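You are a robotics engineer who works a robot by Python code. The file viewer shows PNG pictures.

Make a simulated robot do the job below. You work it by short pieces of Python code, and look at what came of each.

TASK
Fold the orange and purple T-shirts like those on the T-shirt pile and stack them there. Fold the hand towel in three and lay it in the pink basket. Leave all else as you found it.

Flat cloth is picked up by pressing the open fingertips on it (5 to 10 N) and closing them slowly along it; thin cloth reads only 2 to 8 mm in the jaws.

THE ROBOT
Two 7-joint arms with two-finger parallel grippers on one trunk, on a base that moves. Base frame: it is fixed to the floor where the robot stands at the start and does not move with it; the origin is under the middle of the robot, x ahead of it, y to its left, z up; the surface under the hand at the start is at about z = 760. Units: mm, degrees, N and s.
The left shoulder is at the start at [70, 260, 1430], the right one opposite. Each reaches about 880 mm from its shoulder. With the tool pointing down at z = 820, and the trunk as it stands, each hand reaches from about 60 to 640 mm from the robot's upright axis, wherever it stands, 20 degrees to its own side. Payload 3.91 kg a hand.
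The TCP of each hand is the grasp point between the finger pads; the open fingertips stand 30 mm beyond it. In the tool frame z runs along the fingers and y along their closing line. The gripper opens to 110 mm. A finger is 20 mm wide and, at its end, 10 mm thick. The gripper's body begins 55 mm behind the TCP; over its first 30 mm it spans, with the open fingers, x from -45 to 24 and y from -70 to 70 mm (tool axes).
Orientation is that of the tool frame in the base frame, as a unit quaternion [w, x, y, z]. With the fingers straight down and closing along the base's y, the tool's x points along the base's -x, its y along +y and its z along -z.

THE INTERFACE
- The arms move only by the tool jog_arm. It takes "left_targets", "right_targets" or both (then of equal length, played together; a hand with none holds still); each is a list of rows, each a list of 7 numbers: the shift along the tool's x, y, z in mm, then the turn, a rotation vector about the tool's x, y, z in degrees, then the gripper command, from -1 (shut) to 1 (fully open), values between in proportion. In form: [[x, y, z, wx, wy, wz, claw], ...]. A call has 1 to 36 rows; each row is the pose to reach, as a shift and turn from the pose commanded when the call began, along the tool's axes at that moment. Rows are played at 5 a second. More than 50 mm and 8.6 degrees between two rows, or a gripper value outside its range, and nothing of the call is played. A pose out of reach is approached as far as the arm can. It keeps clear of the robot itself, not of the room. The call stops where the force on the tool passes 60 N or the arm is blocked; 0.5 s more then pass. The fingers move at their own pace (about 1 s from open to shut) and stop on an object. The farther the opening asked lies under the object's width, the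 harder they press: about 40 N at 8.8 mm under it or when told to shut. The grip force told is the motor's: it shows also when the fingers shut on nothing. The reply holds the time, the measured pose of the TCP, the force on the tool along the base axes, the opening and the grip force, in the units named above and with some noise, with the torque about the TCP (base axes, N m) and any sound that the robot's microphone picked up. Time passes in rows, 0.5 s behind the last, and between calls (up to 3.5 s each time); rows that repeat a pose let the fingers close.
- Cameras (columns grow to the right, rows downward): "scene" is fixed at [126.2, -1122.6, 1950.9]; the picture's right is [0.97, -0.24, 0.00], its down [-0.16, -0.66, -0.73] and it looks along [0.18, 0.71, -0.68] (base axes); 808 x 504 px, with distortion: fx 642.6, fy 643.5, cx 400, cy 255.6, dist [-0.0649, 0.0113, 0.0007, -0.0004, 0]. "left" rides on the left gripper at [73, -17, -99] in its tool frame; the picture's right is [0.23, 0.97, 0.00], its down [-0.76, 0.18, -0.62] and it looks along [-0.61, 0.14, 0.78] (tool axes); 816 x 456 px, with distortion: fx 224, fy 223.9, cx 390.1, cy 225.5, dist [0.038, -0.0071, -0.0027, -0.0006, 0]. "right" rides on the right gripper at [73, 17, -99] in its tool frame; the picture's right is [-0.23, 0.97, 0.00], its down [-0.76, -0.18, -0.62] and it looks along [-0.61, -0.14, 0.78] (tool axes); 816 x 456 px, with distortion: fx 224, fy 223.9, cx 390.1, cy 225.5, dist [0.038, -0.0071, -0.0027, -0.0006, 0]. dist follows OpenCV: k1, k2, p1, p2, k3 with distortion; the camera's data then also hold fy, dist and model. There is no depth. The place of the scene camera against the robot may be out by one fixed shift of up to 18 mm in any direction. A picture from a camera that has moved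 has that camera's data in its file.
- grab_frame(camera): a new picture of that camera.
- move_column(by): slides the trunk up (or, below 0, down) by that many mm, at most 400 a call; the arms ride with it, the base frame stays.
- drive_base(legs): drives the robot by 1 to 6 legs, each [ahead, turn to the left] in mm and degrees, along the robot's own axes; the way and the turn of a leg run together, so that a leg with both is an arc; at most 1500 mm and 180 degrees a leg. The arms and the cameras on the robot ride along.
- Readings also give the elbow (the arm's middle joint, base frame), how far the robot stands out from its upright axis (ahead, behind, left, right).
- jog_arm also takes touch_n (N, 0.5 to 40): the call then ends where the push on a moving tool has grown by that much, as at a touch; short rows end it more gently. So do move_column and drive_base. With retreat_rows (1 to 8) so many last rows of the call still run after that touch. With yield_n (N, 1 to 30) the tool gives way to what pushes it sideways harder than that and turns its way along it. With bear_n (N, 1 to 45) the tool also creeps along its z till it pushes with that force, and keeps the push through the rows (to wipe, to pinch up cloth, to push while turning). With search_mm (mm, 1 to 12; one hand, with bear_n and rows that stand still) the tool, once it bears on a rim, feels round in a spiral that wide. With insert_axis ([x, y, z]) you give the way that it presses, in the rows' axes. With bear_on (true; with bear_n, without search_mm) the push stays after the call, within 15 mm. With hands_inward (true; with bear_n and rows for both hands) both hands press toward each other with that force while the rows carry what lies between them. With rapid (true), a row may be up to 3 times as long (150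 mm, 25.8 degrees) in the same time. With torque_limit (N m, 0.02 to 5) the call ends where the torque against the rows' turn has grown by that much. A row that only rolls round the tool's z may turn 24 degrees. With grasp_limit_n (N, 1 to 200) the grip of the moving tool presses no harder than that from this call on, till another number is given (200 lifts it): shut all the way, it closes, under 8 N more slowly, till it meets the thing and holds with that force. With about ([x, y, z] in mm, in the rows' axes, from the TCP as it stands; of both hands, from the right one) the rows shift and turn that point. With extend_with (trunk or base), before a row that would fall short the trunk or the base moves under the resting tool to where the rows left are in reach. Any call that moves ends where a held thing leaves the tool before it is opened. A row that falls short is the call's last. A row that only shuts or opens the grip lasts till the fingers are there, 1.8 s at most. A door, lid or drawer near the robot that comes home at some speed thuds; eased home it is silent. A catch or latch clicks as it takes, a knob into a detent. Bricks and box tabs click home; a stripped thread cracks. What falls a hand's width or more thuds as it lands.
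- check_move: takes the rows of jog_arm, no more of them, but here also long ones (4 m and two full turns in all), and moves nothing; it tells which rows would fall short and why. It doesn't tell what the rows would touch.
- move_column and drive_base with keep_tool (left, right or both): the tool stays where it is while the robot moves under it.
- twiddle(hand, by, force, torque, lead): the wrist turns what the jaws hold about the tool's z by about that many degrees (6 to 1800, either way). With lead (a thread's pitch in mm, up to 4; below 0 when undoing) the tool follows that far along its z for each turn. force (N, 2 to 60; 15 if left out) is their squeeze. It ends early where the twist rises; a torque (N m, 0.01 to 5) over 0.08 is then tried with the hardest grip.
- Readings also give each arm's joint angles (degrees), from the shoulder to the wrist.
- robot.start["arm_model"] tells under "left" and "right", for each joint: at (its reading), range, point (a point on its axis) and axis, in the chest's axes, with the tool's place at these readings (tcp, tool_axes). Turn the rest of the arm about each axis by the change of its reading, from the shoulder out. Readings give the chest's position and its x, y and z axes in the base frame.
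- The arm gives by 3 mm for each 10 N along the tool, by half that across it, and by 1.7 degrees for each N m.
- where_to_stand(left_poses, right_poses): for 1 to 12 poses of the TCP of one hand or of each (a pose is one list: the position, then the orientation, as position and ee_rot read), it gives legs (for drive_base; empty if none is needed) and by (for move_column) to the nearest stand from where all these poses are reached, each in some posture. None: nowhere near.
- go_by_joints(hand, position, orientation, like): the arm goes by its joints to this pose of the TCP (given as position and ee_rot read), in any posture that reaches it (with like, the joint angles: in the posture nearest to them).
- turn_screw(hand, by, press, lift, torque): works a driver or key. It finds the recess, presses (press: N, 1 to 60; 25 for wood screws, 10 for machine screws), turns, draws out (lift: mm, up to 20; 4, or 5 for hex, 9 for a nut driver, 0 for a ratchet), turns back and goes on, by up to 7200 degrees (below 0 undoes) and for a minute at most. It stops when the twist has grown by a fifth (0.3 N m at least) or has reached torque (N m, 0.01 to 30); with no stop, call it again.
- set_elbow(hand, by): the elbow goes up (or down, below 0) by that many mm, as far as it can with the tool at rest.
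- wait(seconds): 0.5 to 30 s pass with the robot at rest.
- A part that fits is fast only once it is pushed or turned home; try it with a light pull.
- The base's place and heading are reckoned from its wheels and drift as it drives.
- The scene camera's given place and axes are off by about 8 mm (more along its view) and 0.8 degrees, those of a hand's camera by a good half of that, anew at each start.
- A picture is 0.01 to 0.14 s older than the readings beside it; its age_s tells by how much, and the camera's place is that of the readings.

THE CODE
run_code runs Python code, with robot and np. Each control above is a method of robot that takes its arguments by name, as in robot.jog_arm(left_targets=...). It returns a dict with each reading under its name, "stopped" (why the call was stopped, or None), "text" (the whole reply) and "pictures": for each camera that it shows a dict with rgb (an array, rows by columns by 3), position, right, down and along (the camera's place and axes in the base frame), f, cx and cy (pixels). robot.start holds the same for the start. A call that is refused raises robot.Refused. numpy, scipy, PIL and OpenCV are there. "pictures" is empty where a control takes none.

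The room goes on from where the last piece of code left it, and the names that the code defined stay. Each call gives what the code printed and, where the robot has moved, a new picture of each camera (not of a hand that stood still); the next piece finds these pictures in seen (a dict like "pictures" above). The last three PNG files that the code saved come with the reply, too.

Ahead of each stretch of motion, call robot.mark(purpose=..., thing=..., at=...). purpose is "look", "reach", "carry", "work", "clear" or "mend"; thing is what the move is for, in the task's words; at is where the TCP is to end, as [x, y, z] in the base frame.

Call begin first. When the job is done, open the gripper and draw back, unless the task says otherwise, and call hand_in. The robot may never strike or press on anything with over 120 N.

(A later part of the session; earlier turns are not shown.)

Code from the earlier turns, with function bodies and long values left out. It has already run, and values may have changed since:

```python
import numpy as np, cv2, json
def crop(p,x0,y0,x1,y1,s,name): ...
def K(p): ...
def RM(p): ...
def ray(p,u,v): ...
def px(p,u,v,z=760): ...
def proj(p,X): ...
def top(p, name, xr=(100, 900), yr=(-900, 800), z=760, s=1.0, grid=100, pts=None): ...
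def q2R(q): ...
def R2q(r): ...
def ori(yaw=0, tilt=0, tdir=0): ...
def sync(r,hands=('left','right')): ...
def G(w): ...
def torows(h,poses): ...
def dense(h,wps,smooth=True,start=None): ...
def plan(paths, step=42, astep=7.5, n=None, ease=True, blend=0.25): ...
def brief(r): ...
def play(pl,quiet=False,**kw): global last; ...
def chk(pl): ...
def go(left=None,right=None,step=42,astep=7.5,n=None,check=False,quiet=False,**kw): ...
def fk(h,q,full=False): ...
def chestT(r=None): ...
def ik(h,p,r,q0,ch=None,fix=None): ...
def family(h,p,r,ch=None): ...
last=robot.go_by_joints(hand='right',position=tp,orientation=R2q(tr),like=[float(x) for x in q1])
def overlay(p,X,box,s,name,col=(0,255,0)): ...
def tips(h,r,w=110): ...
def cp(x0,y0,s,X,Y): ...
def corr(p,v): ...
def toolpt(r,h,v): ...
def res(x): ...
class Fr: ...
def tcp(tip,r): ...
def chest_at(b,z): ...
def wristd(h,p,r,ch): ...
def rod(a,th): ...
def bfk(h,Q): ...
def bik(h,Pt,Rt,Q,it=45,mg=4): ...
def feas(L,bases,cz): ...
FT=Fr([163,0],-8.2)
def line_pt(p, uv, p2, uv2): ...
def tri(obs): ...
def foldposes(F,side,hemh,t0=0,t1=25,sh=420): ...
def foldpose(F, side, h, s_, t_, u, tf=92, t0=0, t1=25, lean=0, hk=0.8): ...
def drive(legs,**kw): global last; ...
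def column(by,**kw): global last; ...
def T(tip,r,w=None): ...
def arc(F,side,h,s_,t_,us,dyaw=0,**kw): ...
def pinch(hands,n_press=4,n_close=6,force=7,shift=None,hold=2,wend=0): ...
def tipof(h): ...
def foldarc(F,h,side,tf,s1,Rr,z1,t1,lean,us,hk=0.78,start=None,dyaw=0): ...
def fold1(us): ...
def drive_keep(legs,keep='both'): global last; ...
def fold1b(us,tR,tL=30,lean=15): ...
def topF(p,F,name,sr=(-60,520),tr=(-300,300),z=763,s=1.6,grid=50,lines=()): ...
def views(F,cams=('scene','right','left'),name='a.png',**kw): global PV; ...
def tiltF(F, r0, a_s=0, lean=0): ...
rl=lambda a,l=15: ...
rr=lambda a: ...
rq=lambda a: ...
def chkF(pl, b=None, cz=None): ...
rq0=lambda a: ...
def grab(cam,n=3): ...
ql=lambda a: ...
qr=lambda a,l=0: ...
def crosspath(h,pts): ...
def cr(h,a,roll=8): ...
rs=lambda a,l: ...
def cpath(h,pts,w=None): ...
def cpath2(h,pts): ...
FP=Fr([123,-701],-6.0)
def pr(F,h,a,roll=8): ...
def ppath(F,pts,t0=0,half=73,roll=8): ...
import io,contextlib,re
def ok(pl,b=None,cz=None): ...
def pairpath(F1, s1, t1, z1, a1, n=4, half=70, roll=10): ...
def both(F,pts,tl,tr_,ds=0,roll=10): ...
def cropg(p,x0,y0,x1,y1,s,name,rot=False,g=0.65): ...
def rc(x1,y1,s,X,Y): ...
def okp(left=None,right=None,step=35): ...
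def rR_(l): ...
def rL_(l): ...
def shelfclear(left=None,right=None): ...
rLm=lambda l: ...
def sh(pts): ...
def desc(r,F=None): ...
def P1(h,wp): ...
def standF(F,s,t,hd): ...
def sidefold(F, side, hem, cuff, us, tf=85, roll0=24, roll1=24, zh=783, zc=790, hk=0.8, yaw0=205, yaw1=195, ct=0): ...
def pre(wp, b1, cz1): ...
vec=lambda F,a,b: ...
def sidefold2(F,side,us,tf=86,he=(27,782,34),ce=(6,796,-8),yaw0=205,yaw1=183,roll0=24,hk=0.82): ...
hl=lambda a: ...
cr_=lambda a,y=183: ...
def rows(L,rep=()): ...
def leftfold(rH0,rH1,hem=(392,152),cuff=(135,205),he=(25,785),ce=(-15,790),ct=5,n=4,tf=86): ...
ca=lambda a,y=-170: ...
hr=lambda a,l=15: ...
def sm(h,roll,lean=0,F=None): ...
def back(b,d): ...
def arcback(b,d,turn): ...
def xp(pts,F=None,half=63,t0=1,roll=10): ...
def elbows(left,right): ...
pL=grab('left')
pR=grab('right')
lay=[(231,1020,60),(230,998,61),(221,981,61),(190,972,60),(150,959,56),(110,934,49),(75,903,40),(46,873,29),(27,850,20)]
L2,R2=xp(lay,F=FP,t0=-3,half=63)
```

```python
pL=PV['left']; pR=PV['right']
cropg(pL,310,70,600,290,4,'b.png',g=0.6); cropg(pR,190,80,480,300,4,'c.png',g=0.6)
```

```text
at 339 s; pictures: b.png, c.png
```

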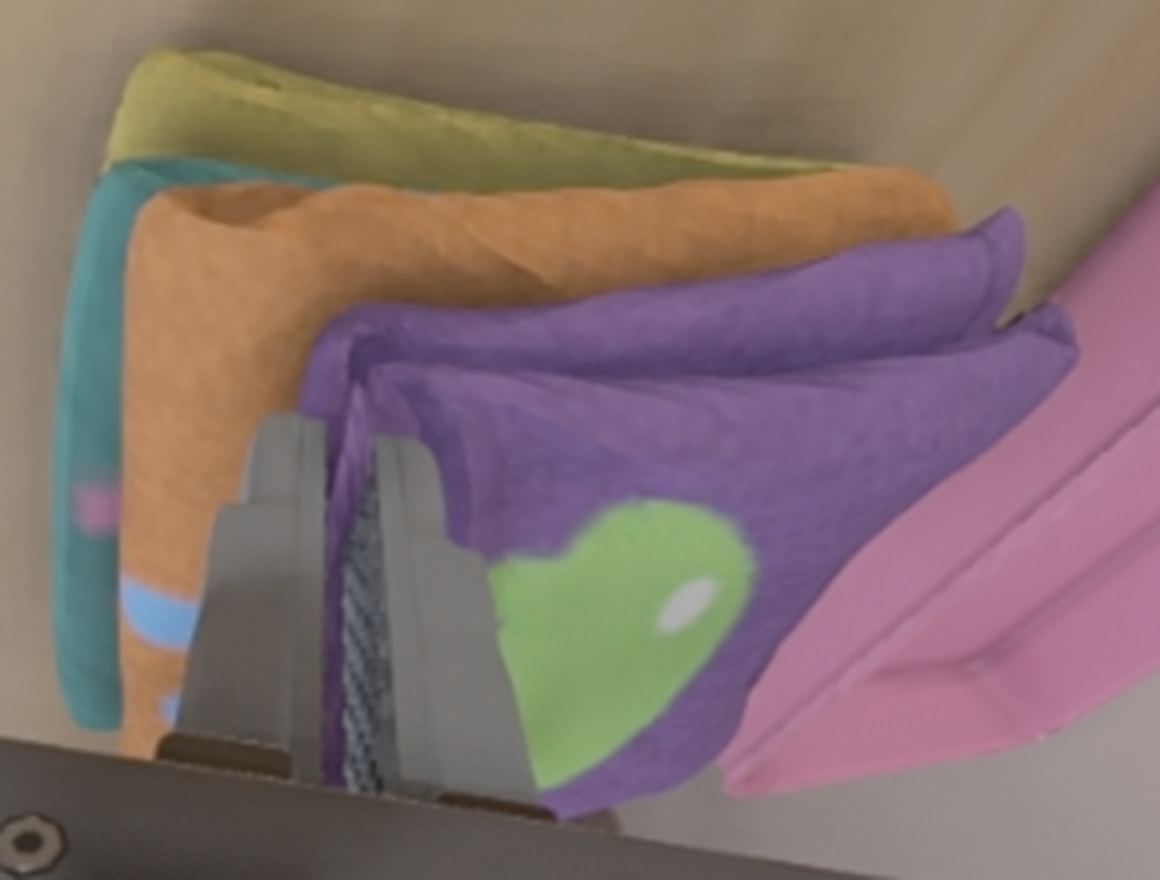

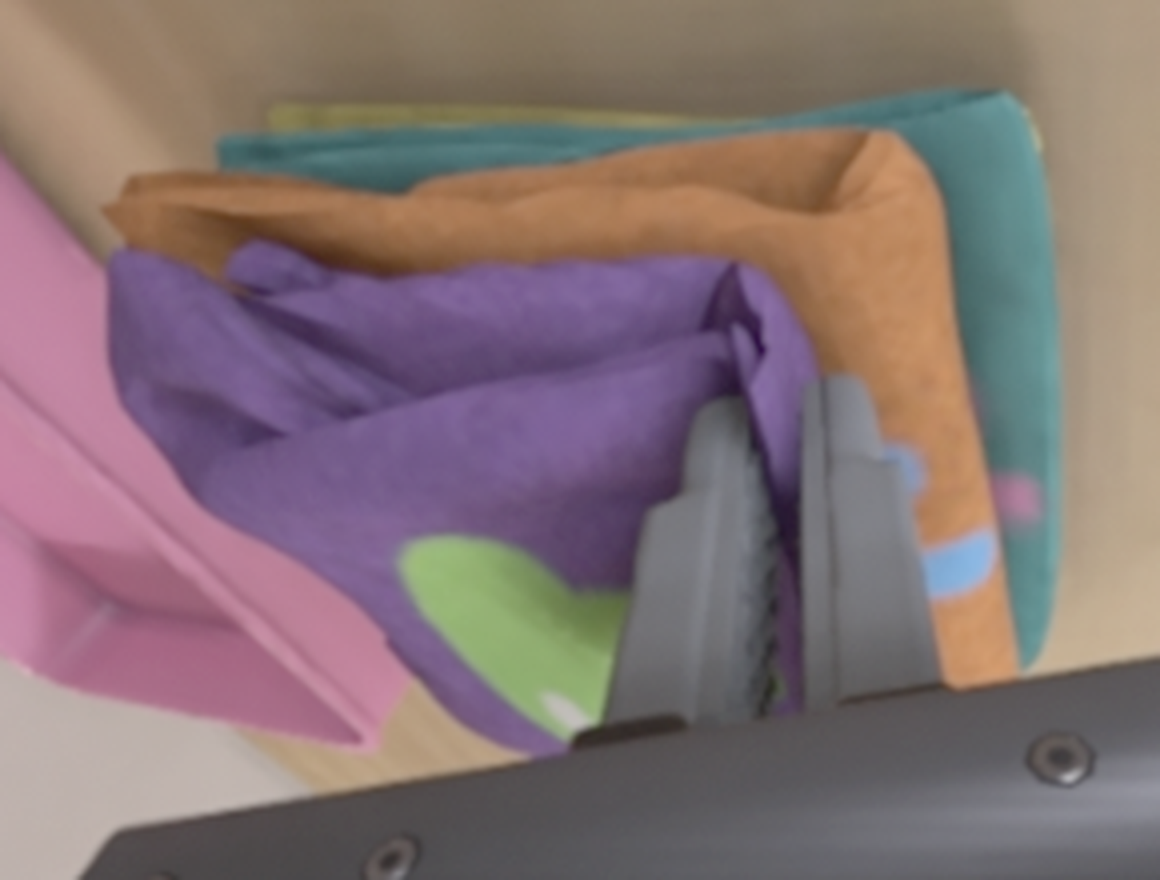

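```python
pts=[(23,845,17,0),(21,841,14,0),(17,842,11,38),(12,843,9,40),(4,845,8,40),(-10,849,8,40),(-24,853,8,40),(-28,872,6,40),(-15,905,2,40),(10,940,-2,40)]
L,Rr=xp(pts,F=FP,t0=-3,half=63)
Lb,Rb=xp([(45,965,-4,30),(75,980,-6,20)],F=FP,t0=-3,half=85)
with contextlib.redirect_stdout(io.StringIO()): r=chk({'left':L+Lb,'right':Rr+Rb})
print(r['text'][:600])
```

```text
right hand would fall short: row 12 (row 12: joint 3 at its end (1 is at the shoulder); short by 32.0 mm and 2.0 degrees; another posture of the arm reaches the last pose; with extend_with the robot looks for a place from which the rows are in reach)
at 339 s; pictures: scene
```

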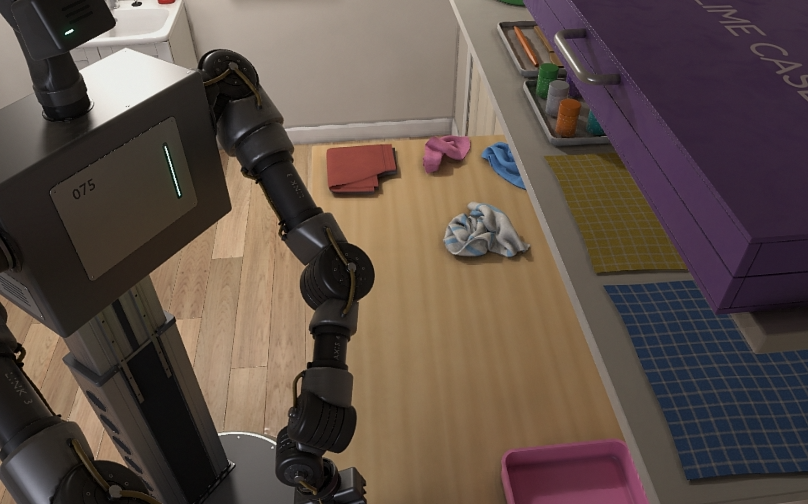

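```python
pts=[(23,845,17,0),(21,841,14,0),(17,842,11,38),(12,843,9,40),(4,845,8,40),(-10,849,8,40),(-24,853,8,40),(-28,872,8,40),(-18,905,8,40),(5,938,8,40),(35,960,8,40)]
L,Rr=xp(pts,F=FP,t0=-3,half=63)
with contextlib.redirect_stdout(io.StringIO()): r=chk({'left':L,'right':Rr})
print(r['text'][:200])
if 'short' not in r['text']:
    robot.mark(purpose='clear',thing='folded purple T-shirt',at=Rr[-1][0].round().tolist())
    play({'left':L,'right':Rr})
    views(FP,cams=('left','right'),name='a.png',sr=(-80,300),tr=(-190,190),s=2.0,z=845,lines=(-90,90))
    pL=PV['left']; pR=PV['right']
    cropg(pL,330,40,620,260,4,'b.png',g=0.6); cropg(pR,170,40,460,260,4,'c.png',g=0.6)
```

```text
every row is in reach
t=342.6 stopped=None
 left p=[162.8, -640.6, 989.6] F=[0.2, 0.3, 0.3] w=39.8 f=0.2 j=[66, -4, -84, 68, -79, -36, 105] el=[256, -392, 1267]
 right p=[147.1, -775.0, 989.0] F=[-0.8, -0.5, 1.3] w=40.0 f=0.0 j=[85, 11, -124, 61, -46, 19, 16] el=[-98, -763, 1366]
 base=[-180.3, -230.9, -46.9] chest z=1419
 left joints allow a turn about the tool's z of: [310.0, -70.0] | right joints allow a turn about the tool's z of: [190.0, -200.0] | stops so far: 1
at 343 s; pictures: scene, right, left, a.png, b.png, c.png
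```

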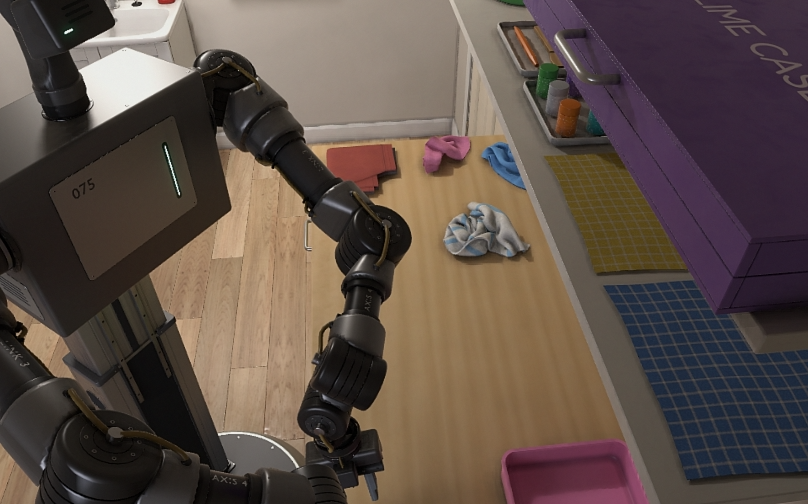

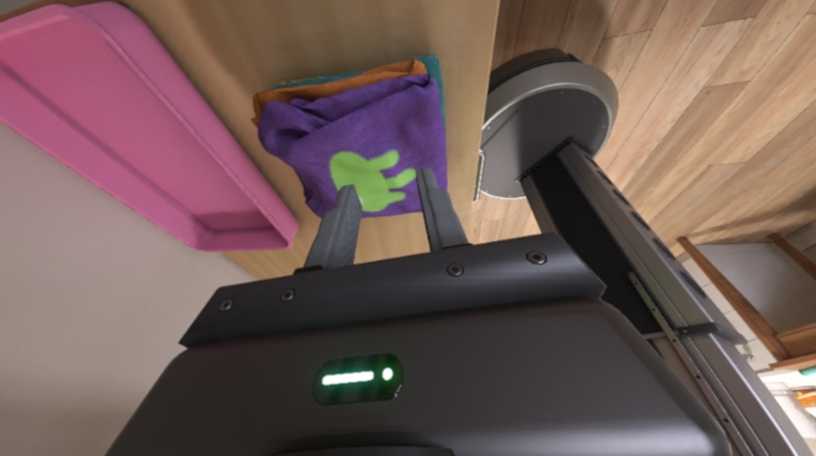

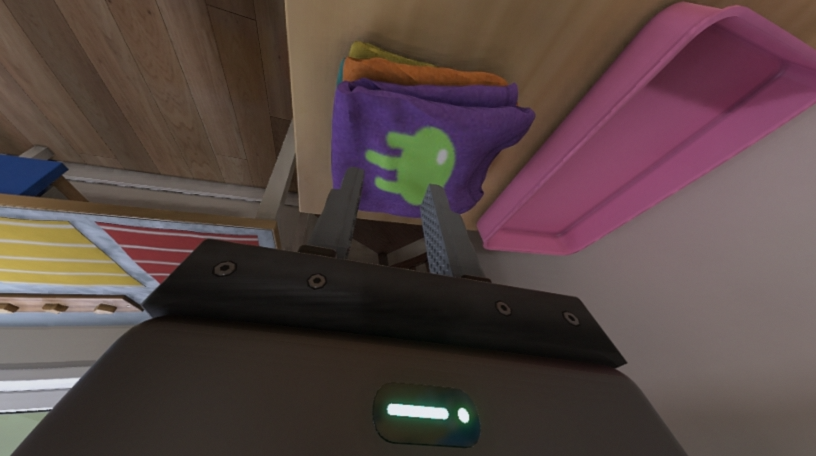

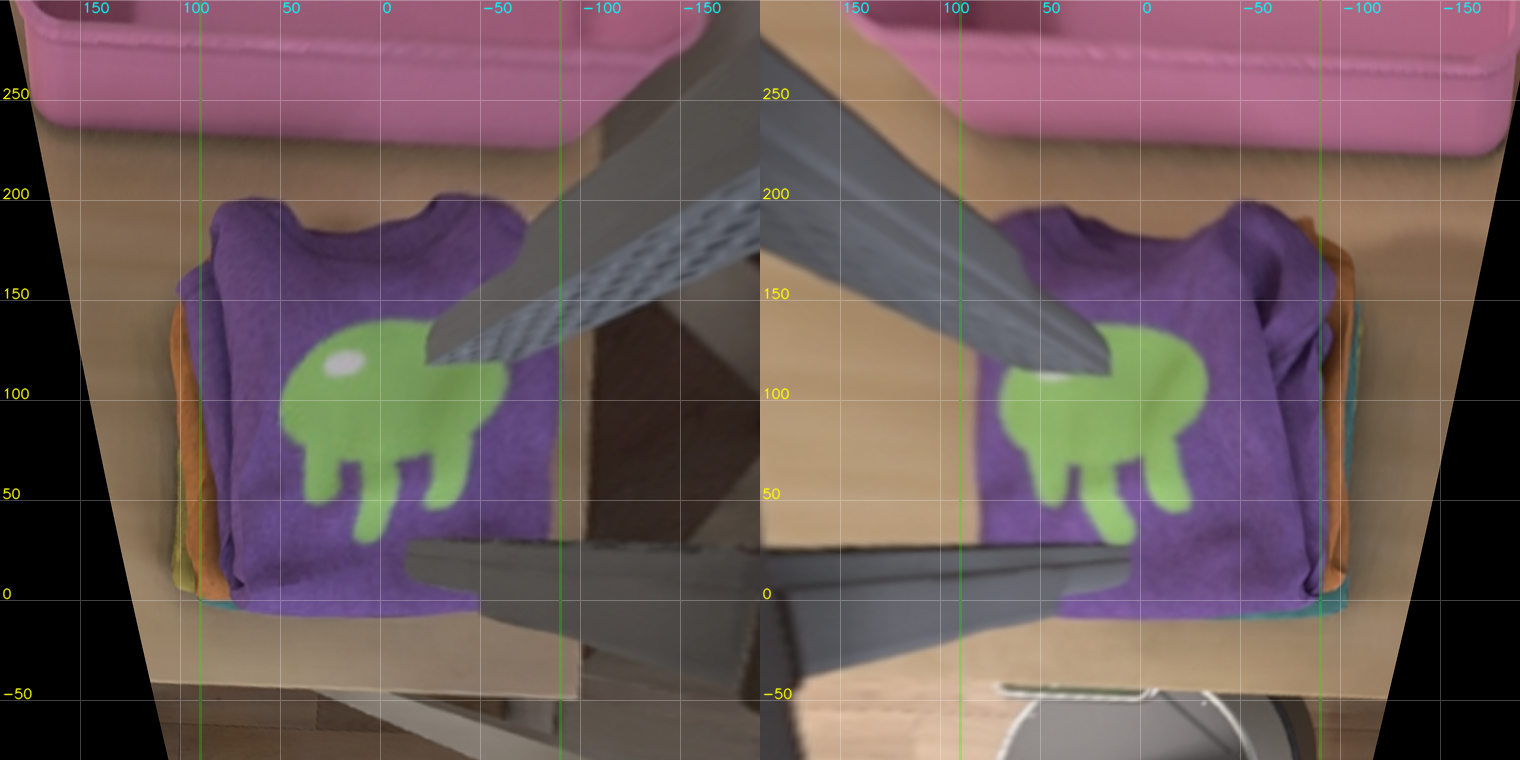

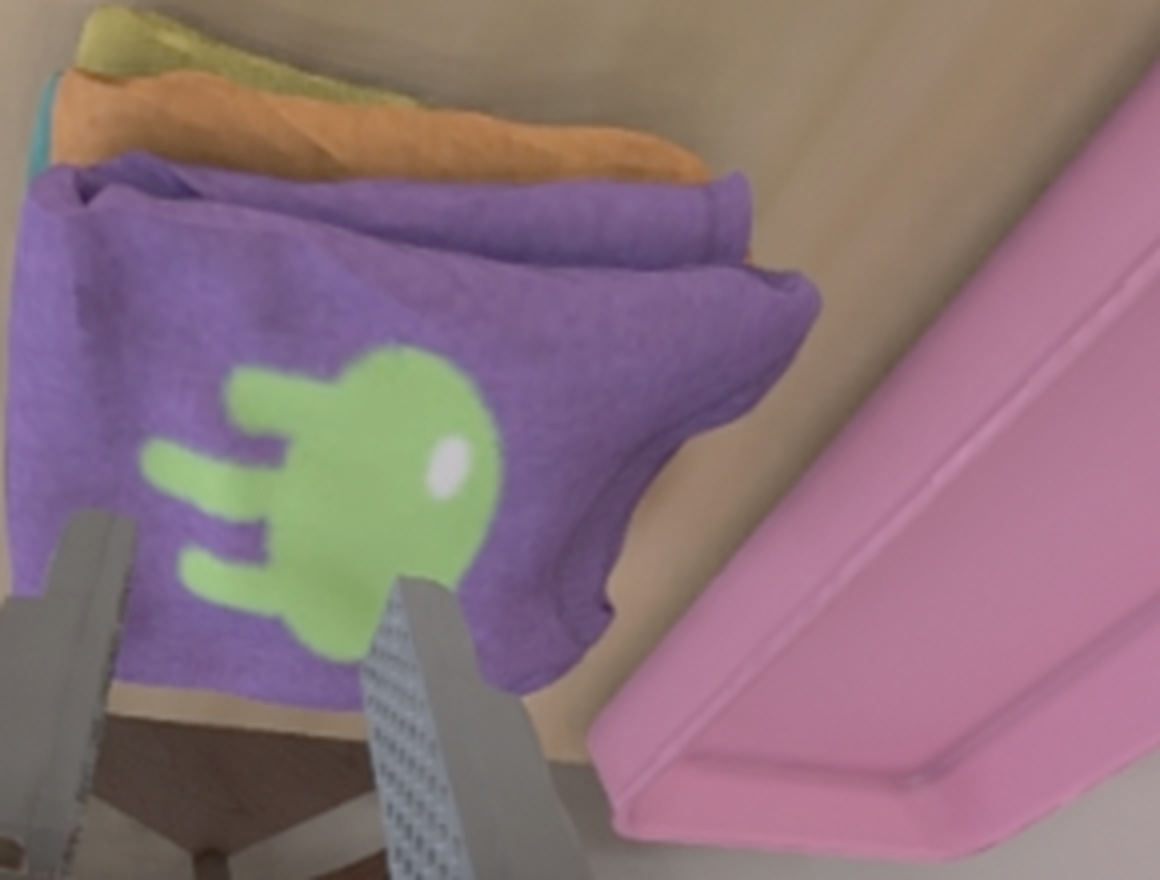

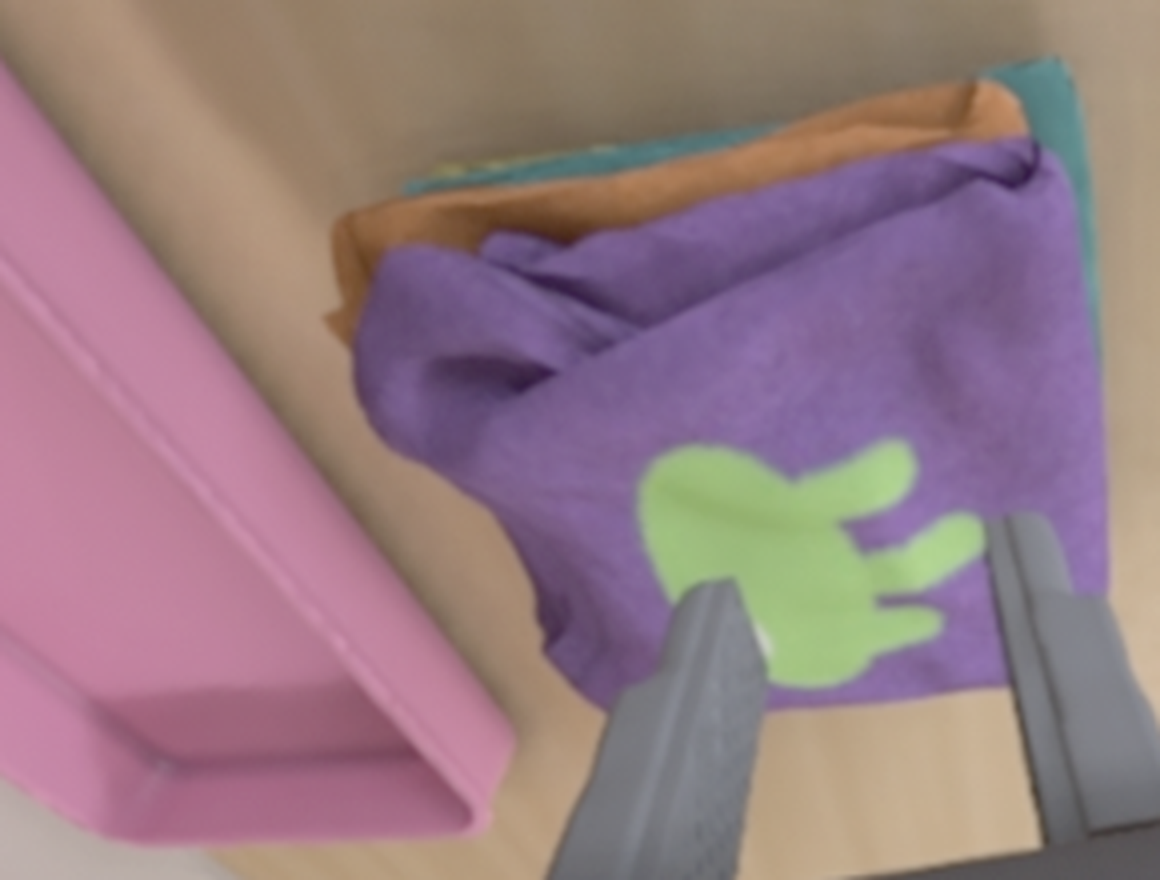

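```python
pS=grab('scene',12); cropg(pS,435,192,540,268,13,'a.png',g=0.8)
top(pS,'b.png',xr=(130,900),yr=(-650,700),z=775,s=1.1)
```

```text
at 343 s; pictures: a.png, b.png
```

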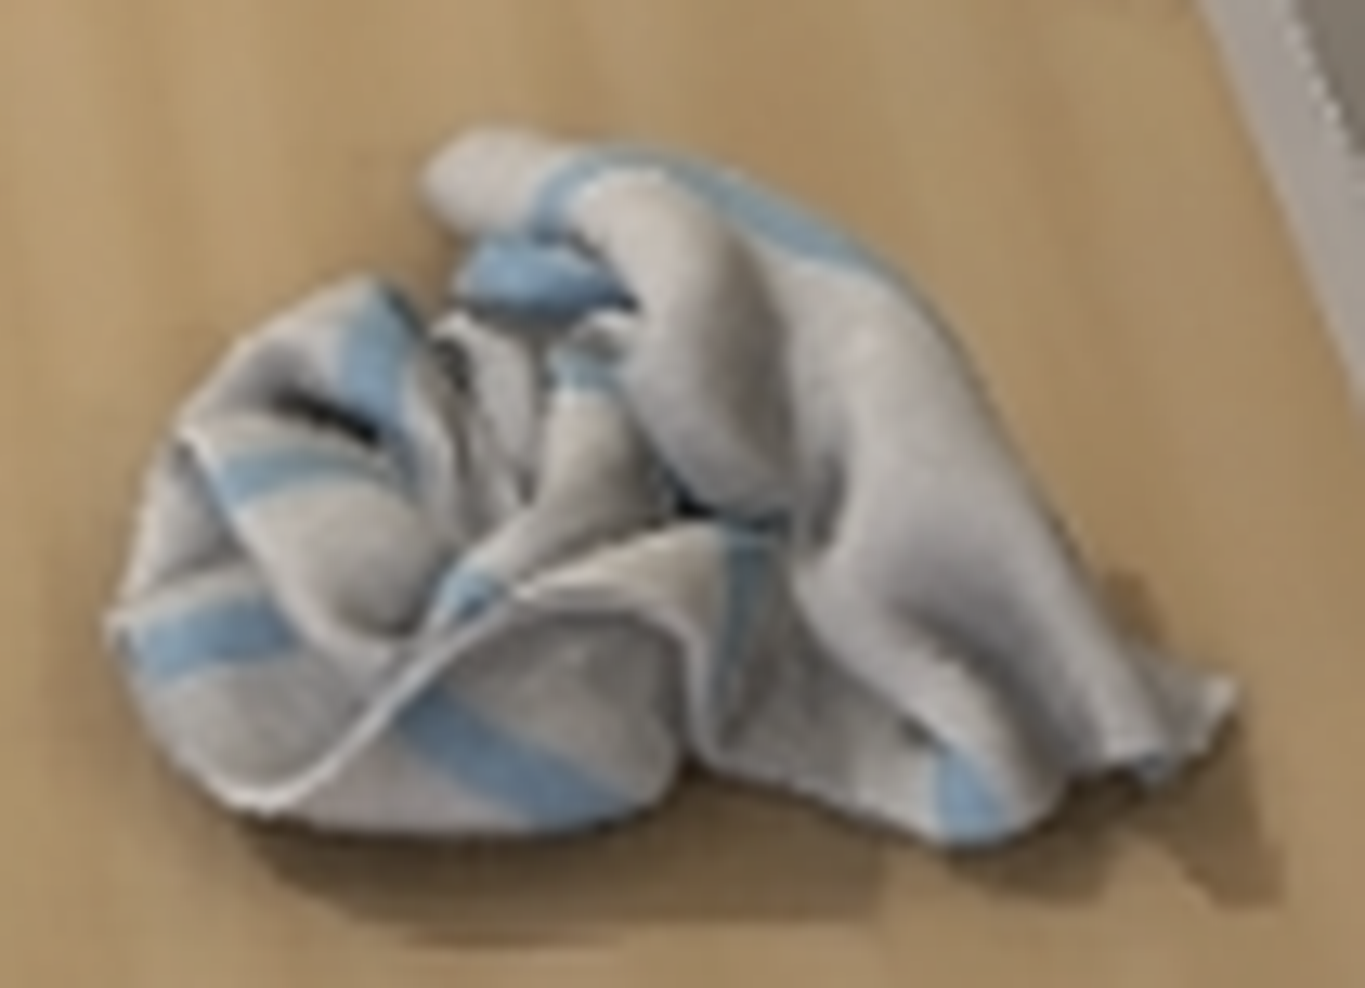

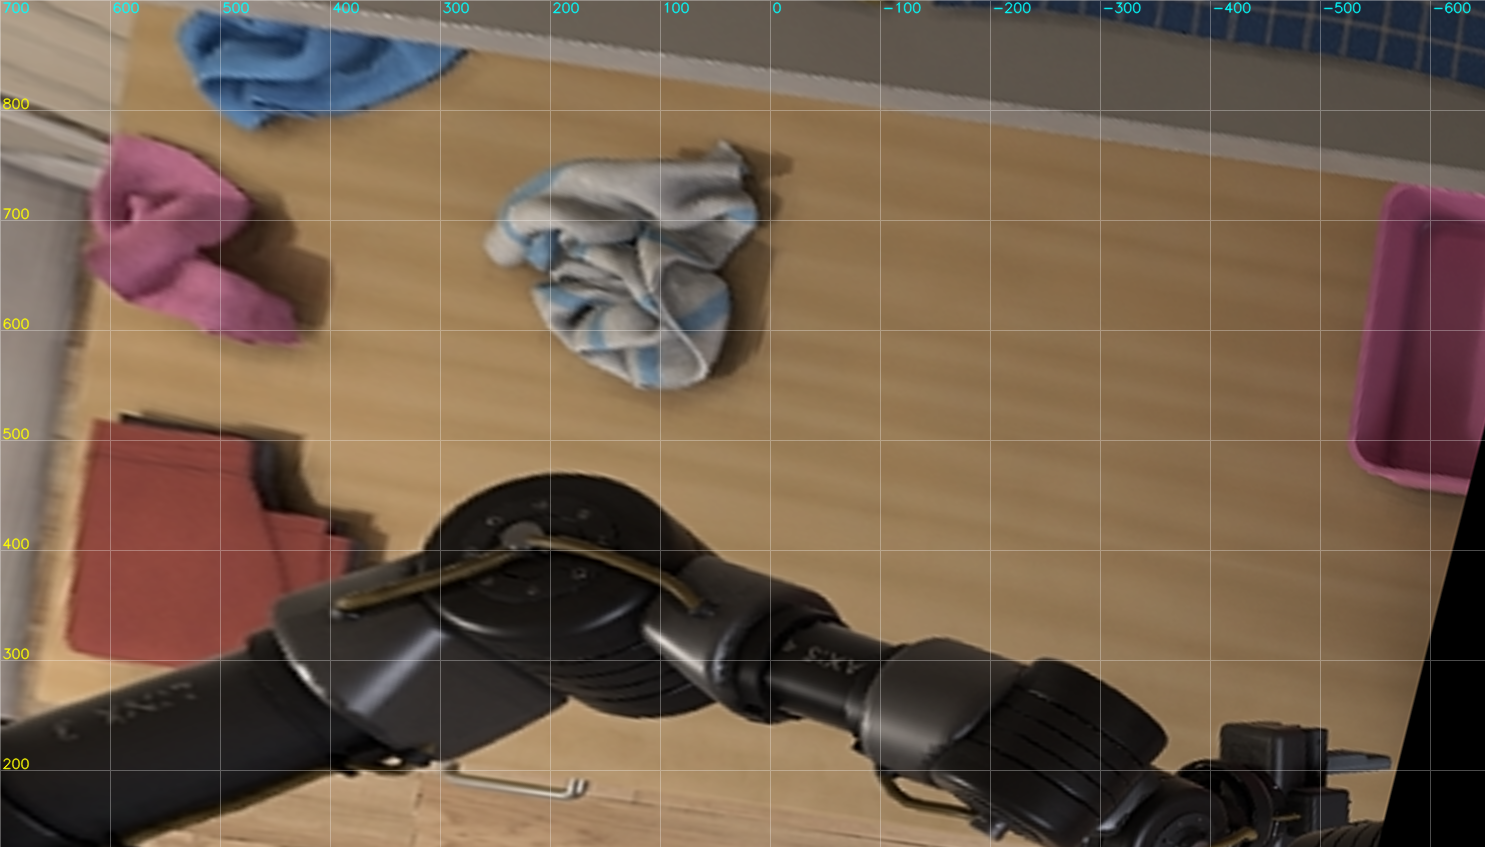

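```python
b0=last['robot x, y, heading']
hd=25; D=240
bS=(b0[0]+D*np.cos(np.radians(hd)),b0[1]+D*np.sin(np.radians(hd)),hd); czS=1275
FB=Fr(bS[:2],hd)
eL=pre(T(FB.w(500,40,905),tiltF(FB,ori(hd-180),0,25),34),bS,czS)
eR=pre(T(FB.w(640,-185,905),tiltF(FB,ori(hd+180),0,40),34),bS,czS)
print(np.round(bS),FB.l([548,100,0]),FB.l([765,40,0]))
print(okp([eL],[eR]),elbows([eL],[eR]))
pl=plan({'left':[eL],'right':[eR]},60,12); c,A=chestT()
for h,Lx in pl.items():
    q=np.array(last[h+'_joint angles'])
    for p,r,g in Lx: q,e=ik(h,p,r,q)
    for k in (3,4,5):
        E=fk(h,q,True)[2][k]; W=FB.w(E[0],E[1],czS+E[2]); print(h,k,E.round(),'u',round(FT.l(W)[0]),'z',round(W[2]))
```

```text
[  37. -129.   25.] [559.90834411  -7.8956333 ] [ 731.22003819 -153.98226332]
ok {'left': (201, 1383), 'right': (-178, 1466)}
left 3 [448. 249. -36.] u 132 z 1239
left 4 [414.  25. -94.] u 227 z 1181
left 5 [ 405.   37. -171.] u 213 z 1104
right 3 [ 437. -346.   47.] u 449 z 1322
right 4 [ 493. -197. -124.] u 414 z 1151
right 5 [ 496. -189. -201.] u 413 z 1074
at 343 s; pictures: scene
```

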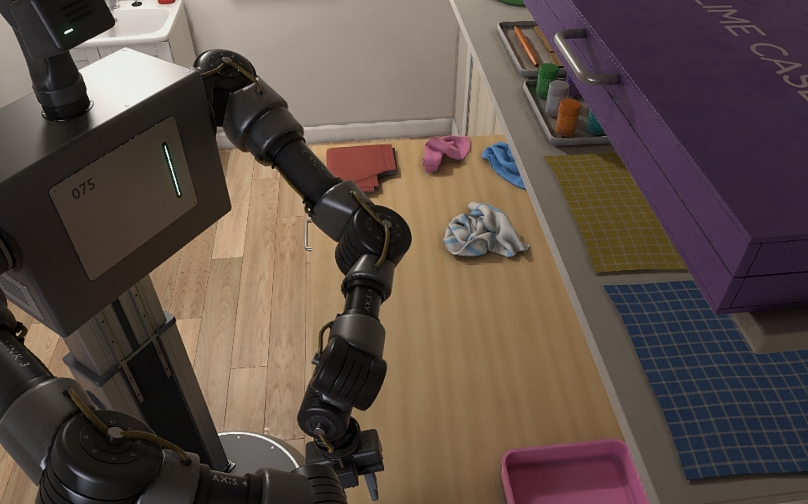

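```python
def linksAt(eL,eR,F,cz):
    pl=plan({'left':[eL],'right':[eR]},60,12); o=[]
    for h,Lx in pl.items():
        q=np.array(last[h+'_joint angles'])
        for p,r,g in Lx: q,e=ik(h,p,r,q)
        E=fk(h,q,True)[2][3]; W=F.w(E[0],E[1],cz+E[2]); o.append((h,round(FT.l(W)[0]),round(W[2]),q.round().tolist()))
    return o
for czS in (1275,1240):
  for xr,yr,zr,l in [(590,-200,885,55),(600,-230,870,55),(580,-200,885,45)]:
    eL=pre(T(FB.w(555,25,905),tiltF(FB,ori(hd-180),0,25),34),bS,czS)
    eR=pre(T(FB.w(xr,yr,zr),tiltF(FB,ori(hd+180),0,l),34),bS,czS)
    print(czS,xr,zr,l,okp([eL],[eR]),linksAt(eL,eR,FB,czS))
```

```text
1275 590 885 55 ok [('left', 132, 1234, [85.0, 3.0, -102.0, 94.0, -78.0, -31.0, 1.0]), ('right', 452, 1276, [94.0, 16.0, -147.0, 113.0, -29.0, -70.0, -7.0])]
1275 600 870 55 ok [('left', 132, 1234, [85.0, 3.0, -102.0, 94.0, -78.0, -31.0, 1.0]), ('right', 469, 1249, [90.0, 27.0, -147.0, 111.0, -1.0, -68.0, -40.0])]
1275 580 885 45 ok [('left', 132, 1234, [85.0, 3.0, -102.0, 94.0, -78.0, -31.0, 1.0]), ('right', 455, 1296, [97.0, 18.0, -143.0, 114.0, -37.0, -57.0, -4.0])]
1240 590 885 55 ok [('left', 134, 1225, [89.0, 3.0, -101.0, 97.0, -81.0, -28.0, 4.0]), ('right', 449, 1271, [99.0, 15.0, -145.0, 117.0, -42.0, -68.0, 4.0])]
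1240 600 870 55 ok [('left', 134, 1225, [89.0, 3.0, -101.0, 97.0, -81.0, -28.0, 4.0]), ('right', 468, 1253, [96.0, 25.0, -147.0, 115.0, -14.0, -68.0, -27.0])]
1240 580 885 45 ok [('left', 134, 1225, [89.0, 3.0, -101.0, 97.0, -81.0, -28.0, 4.0]), ('right', 455, 1288, [101.0, 19.0, -140.0, 118.0, -44.0, -55.0, 0.0])]
at 343 s; pictures: scene
```

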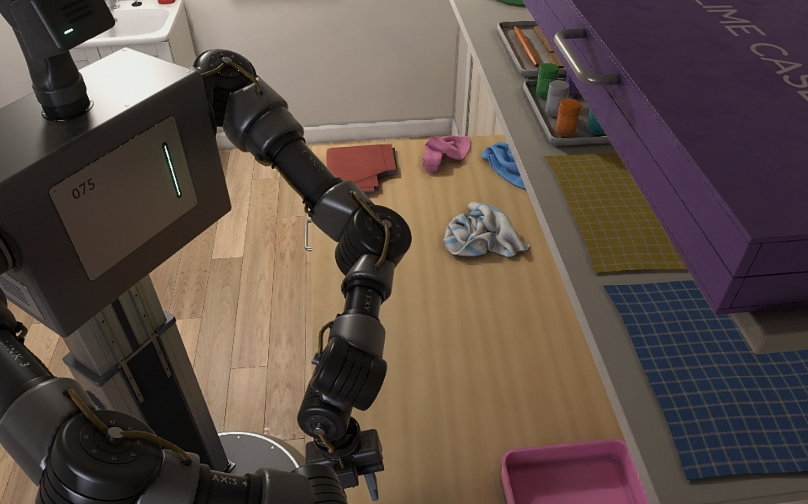

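```python
czS=1275
eL=pre(T(FB.w(555,25,905),tiltF(FB,ori(hd-180),0,25),34),bS,czS)
eR=pre(T(FB.w(600,-230,872),tiltF(FB,ori(hd+180),0,55),34),bS,czS)
robot.mark(purpose='reach',thing='hand towel',at=FB.w(555,25,930).round().tolist())
go([eL],[eR],step=42,astep=8.2,quiet=True)
drive([[0,hd-last['robot x, y, heading'][2]]])
column(czS-last['chest position'][2])
ez=[last[h+'_elbow'][2] for h in ('left','right')]; print(ez)
if max(ez)<1285: drive([[D,0]])
```

```text
t=351.0 stopped=None
 left p=[298.2, 26.3, 1075.5] F=[0.0, -1.3, -0.3] w=34.5 f=0.0 j=[96, -3, -121, 97, -62, -22, 9] el=[128, 164, 1444]
 right p=[440.9, -188.3, 1032.1] F=[-0.6, -1.1, 0.1] w=34.5 f=0.1 j=[85, 33, -138, 111, 2, -68, -53] el=[376, -455, 1368]
 base=[-174.6, -231.0, 26.3] chest z=1418
 stops so far: 1
t=353.4 stopped=None
 left p=[298.4, 27.7, 933.8] F=[-0.4, 0.2, 0.4] w=34.5 f=0.0 j=[96, -3, -121, 97, -62, -22, 9] el=[131, 161, 1300]
 right p=[440.3, -187.5, 889.5] F=[-0.9, 0.1, 0.7] w=34.5 f=0.0 j=[85, 33, -138, 111, 2, -68, -53] el=[377, -458, 1225]
 base=[-174.6, -231.0, 26.2] chest z=1276
 stops so far: 1
[1300.5, 1225.4]
at 353 s; pictures: scene, right, left
```

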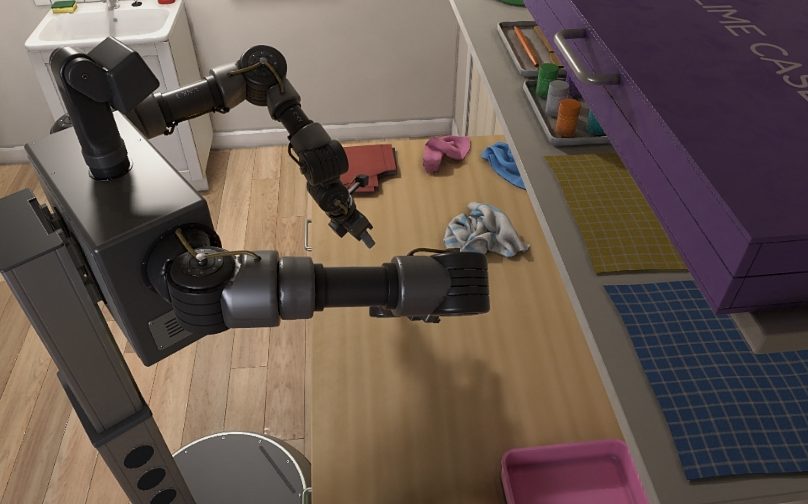

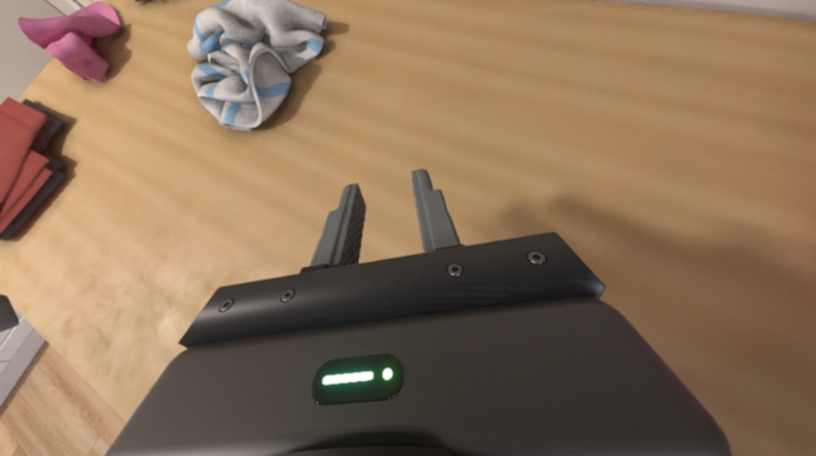

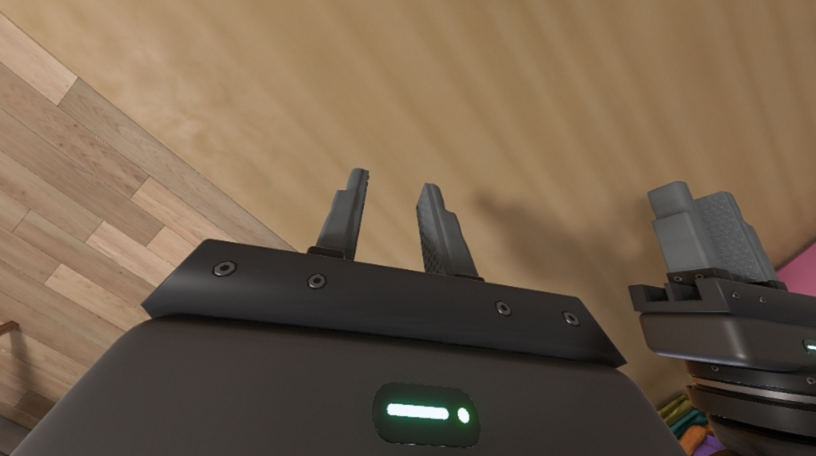

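```python
pR0=grab('right',5)
drive([[235,-1]])
pL=grab('left',6); pR=grab('right',6); pS=grab('scene',6)
cropg(pL,230,0,620,250,4,'a.png',g=0.8); cropg(pR,60,0,450,250,4,'b.png',g=0.9); cropg(pR0,170,0,350,140,7,'c.png',g=0.9)
```

```text
t=355.6 stopped=None
 left p=[526.3, 124.2, 931.9] F=[-0.6, 0.9, 0.5] w=34.5 f=0.2 j=[96, -3, -121, 97, -62, -22, 9] el=[357, 261, 1302]
 right p=[662.8, -94.1, 889.4] F=[-0.1, 1.0, 0.2] w=34.5 f=0.1 j=[85, 33, -138, 111, 2, -68, -53] el=[592, -362, 1224]
 base=[43.0, -119.9, 25.4] chest z=1276
 stops so far: 1
at 356 s; pictures: scene, right, left, a.png, b.png, c.png
```

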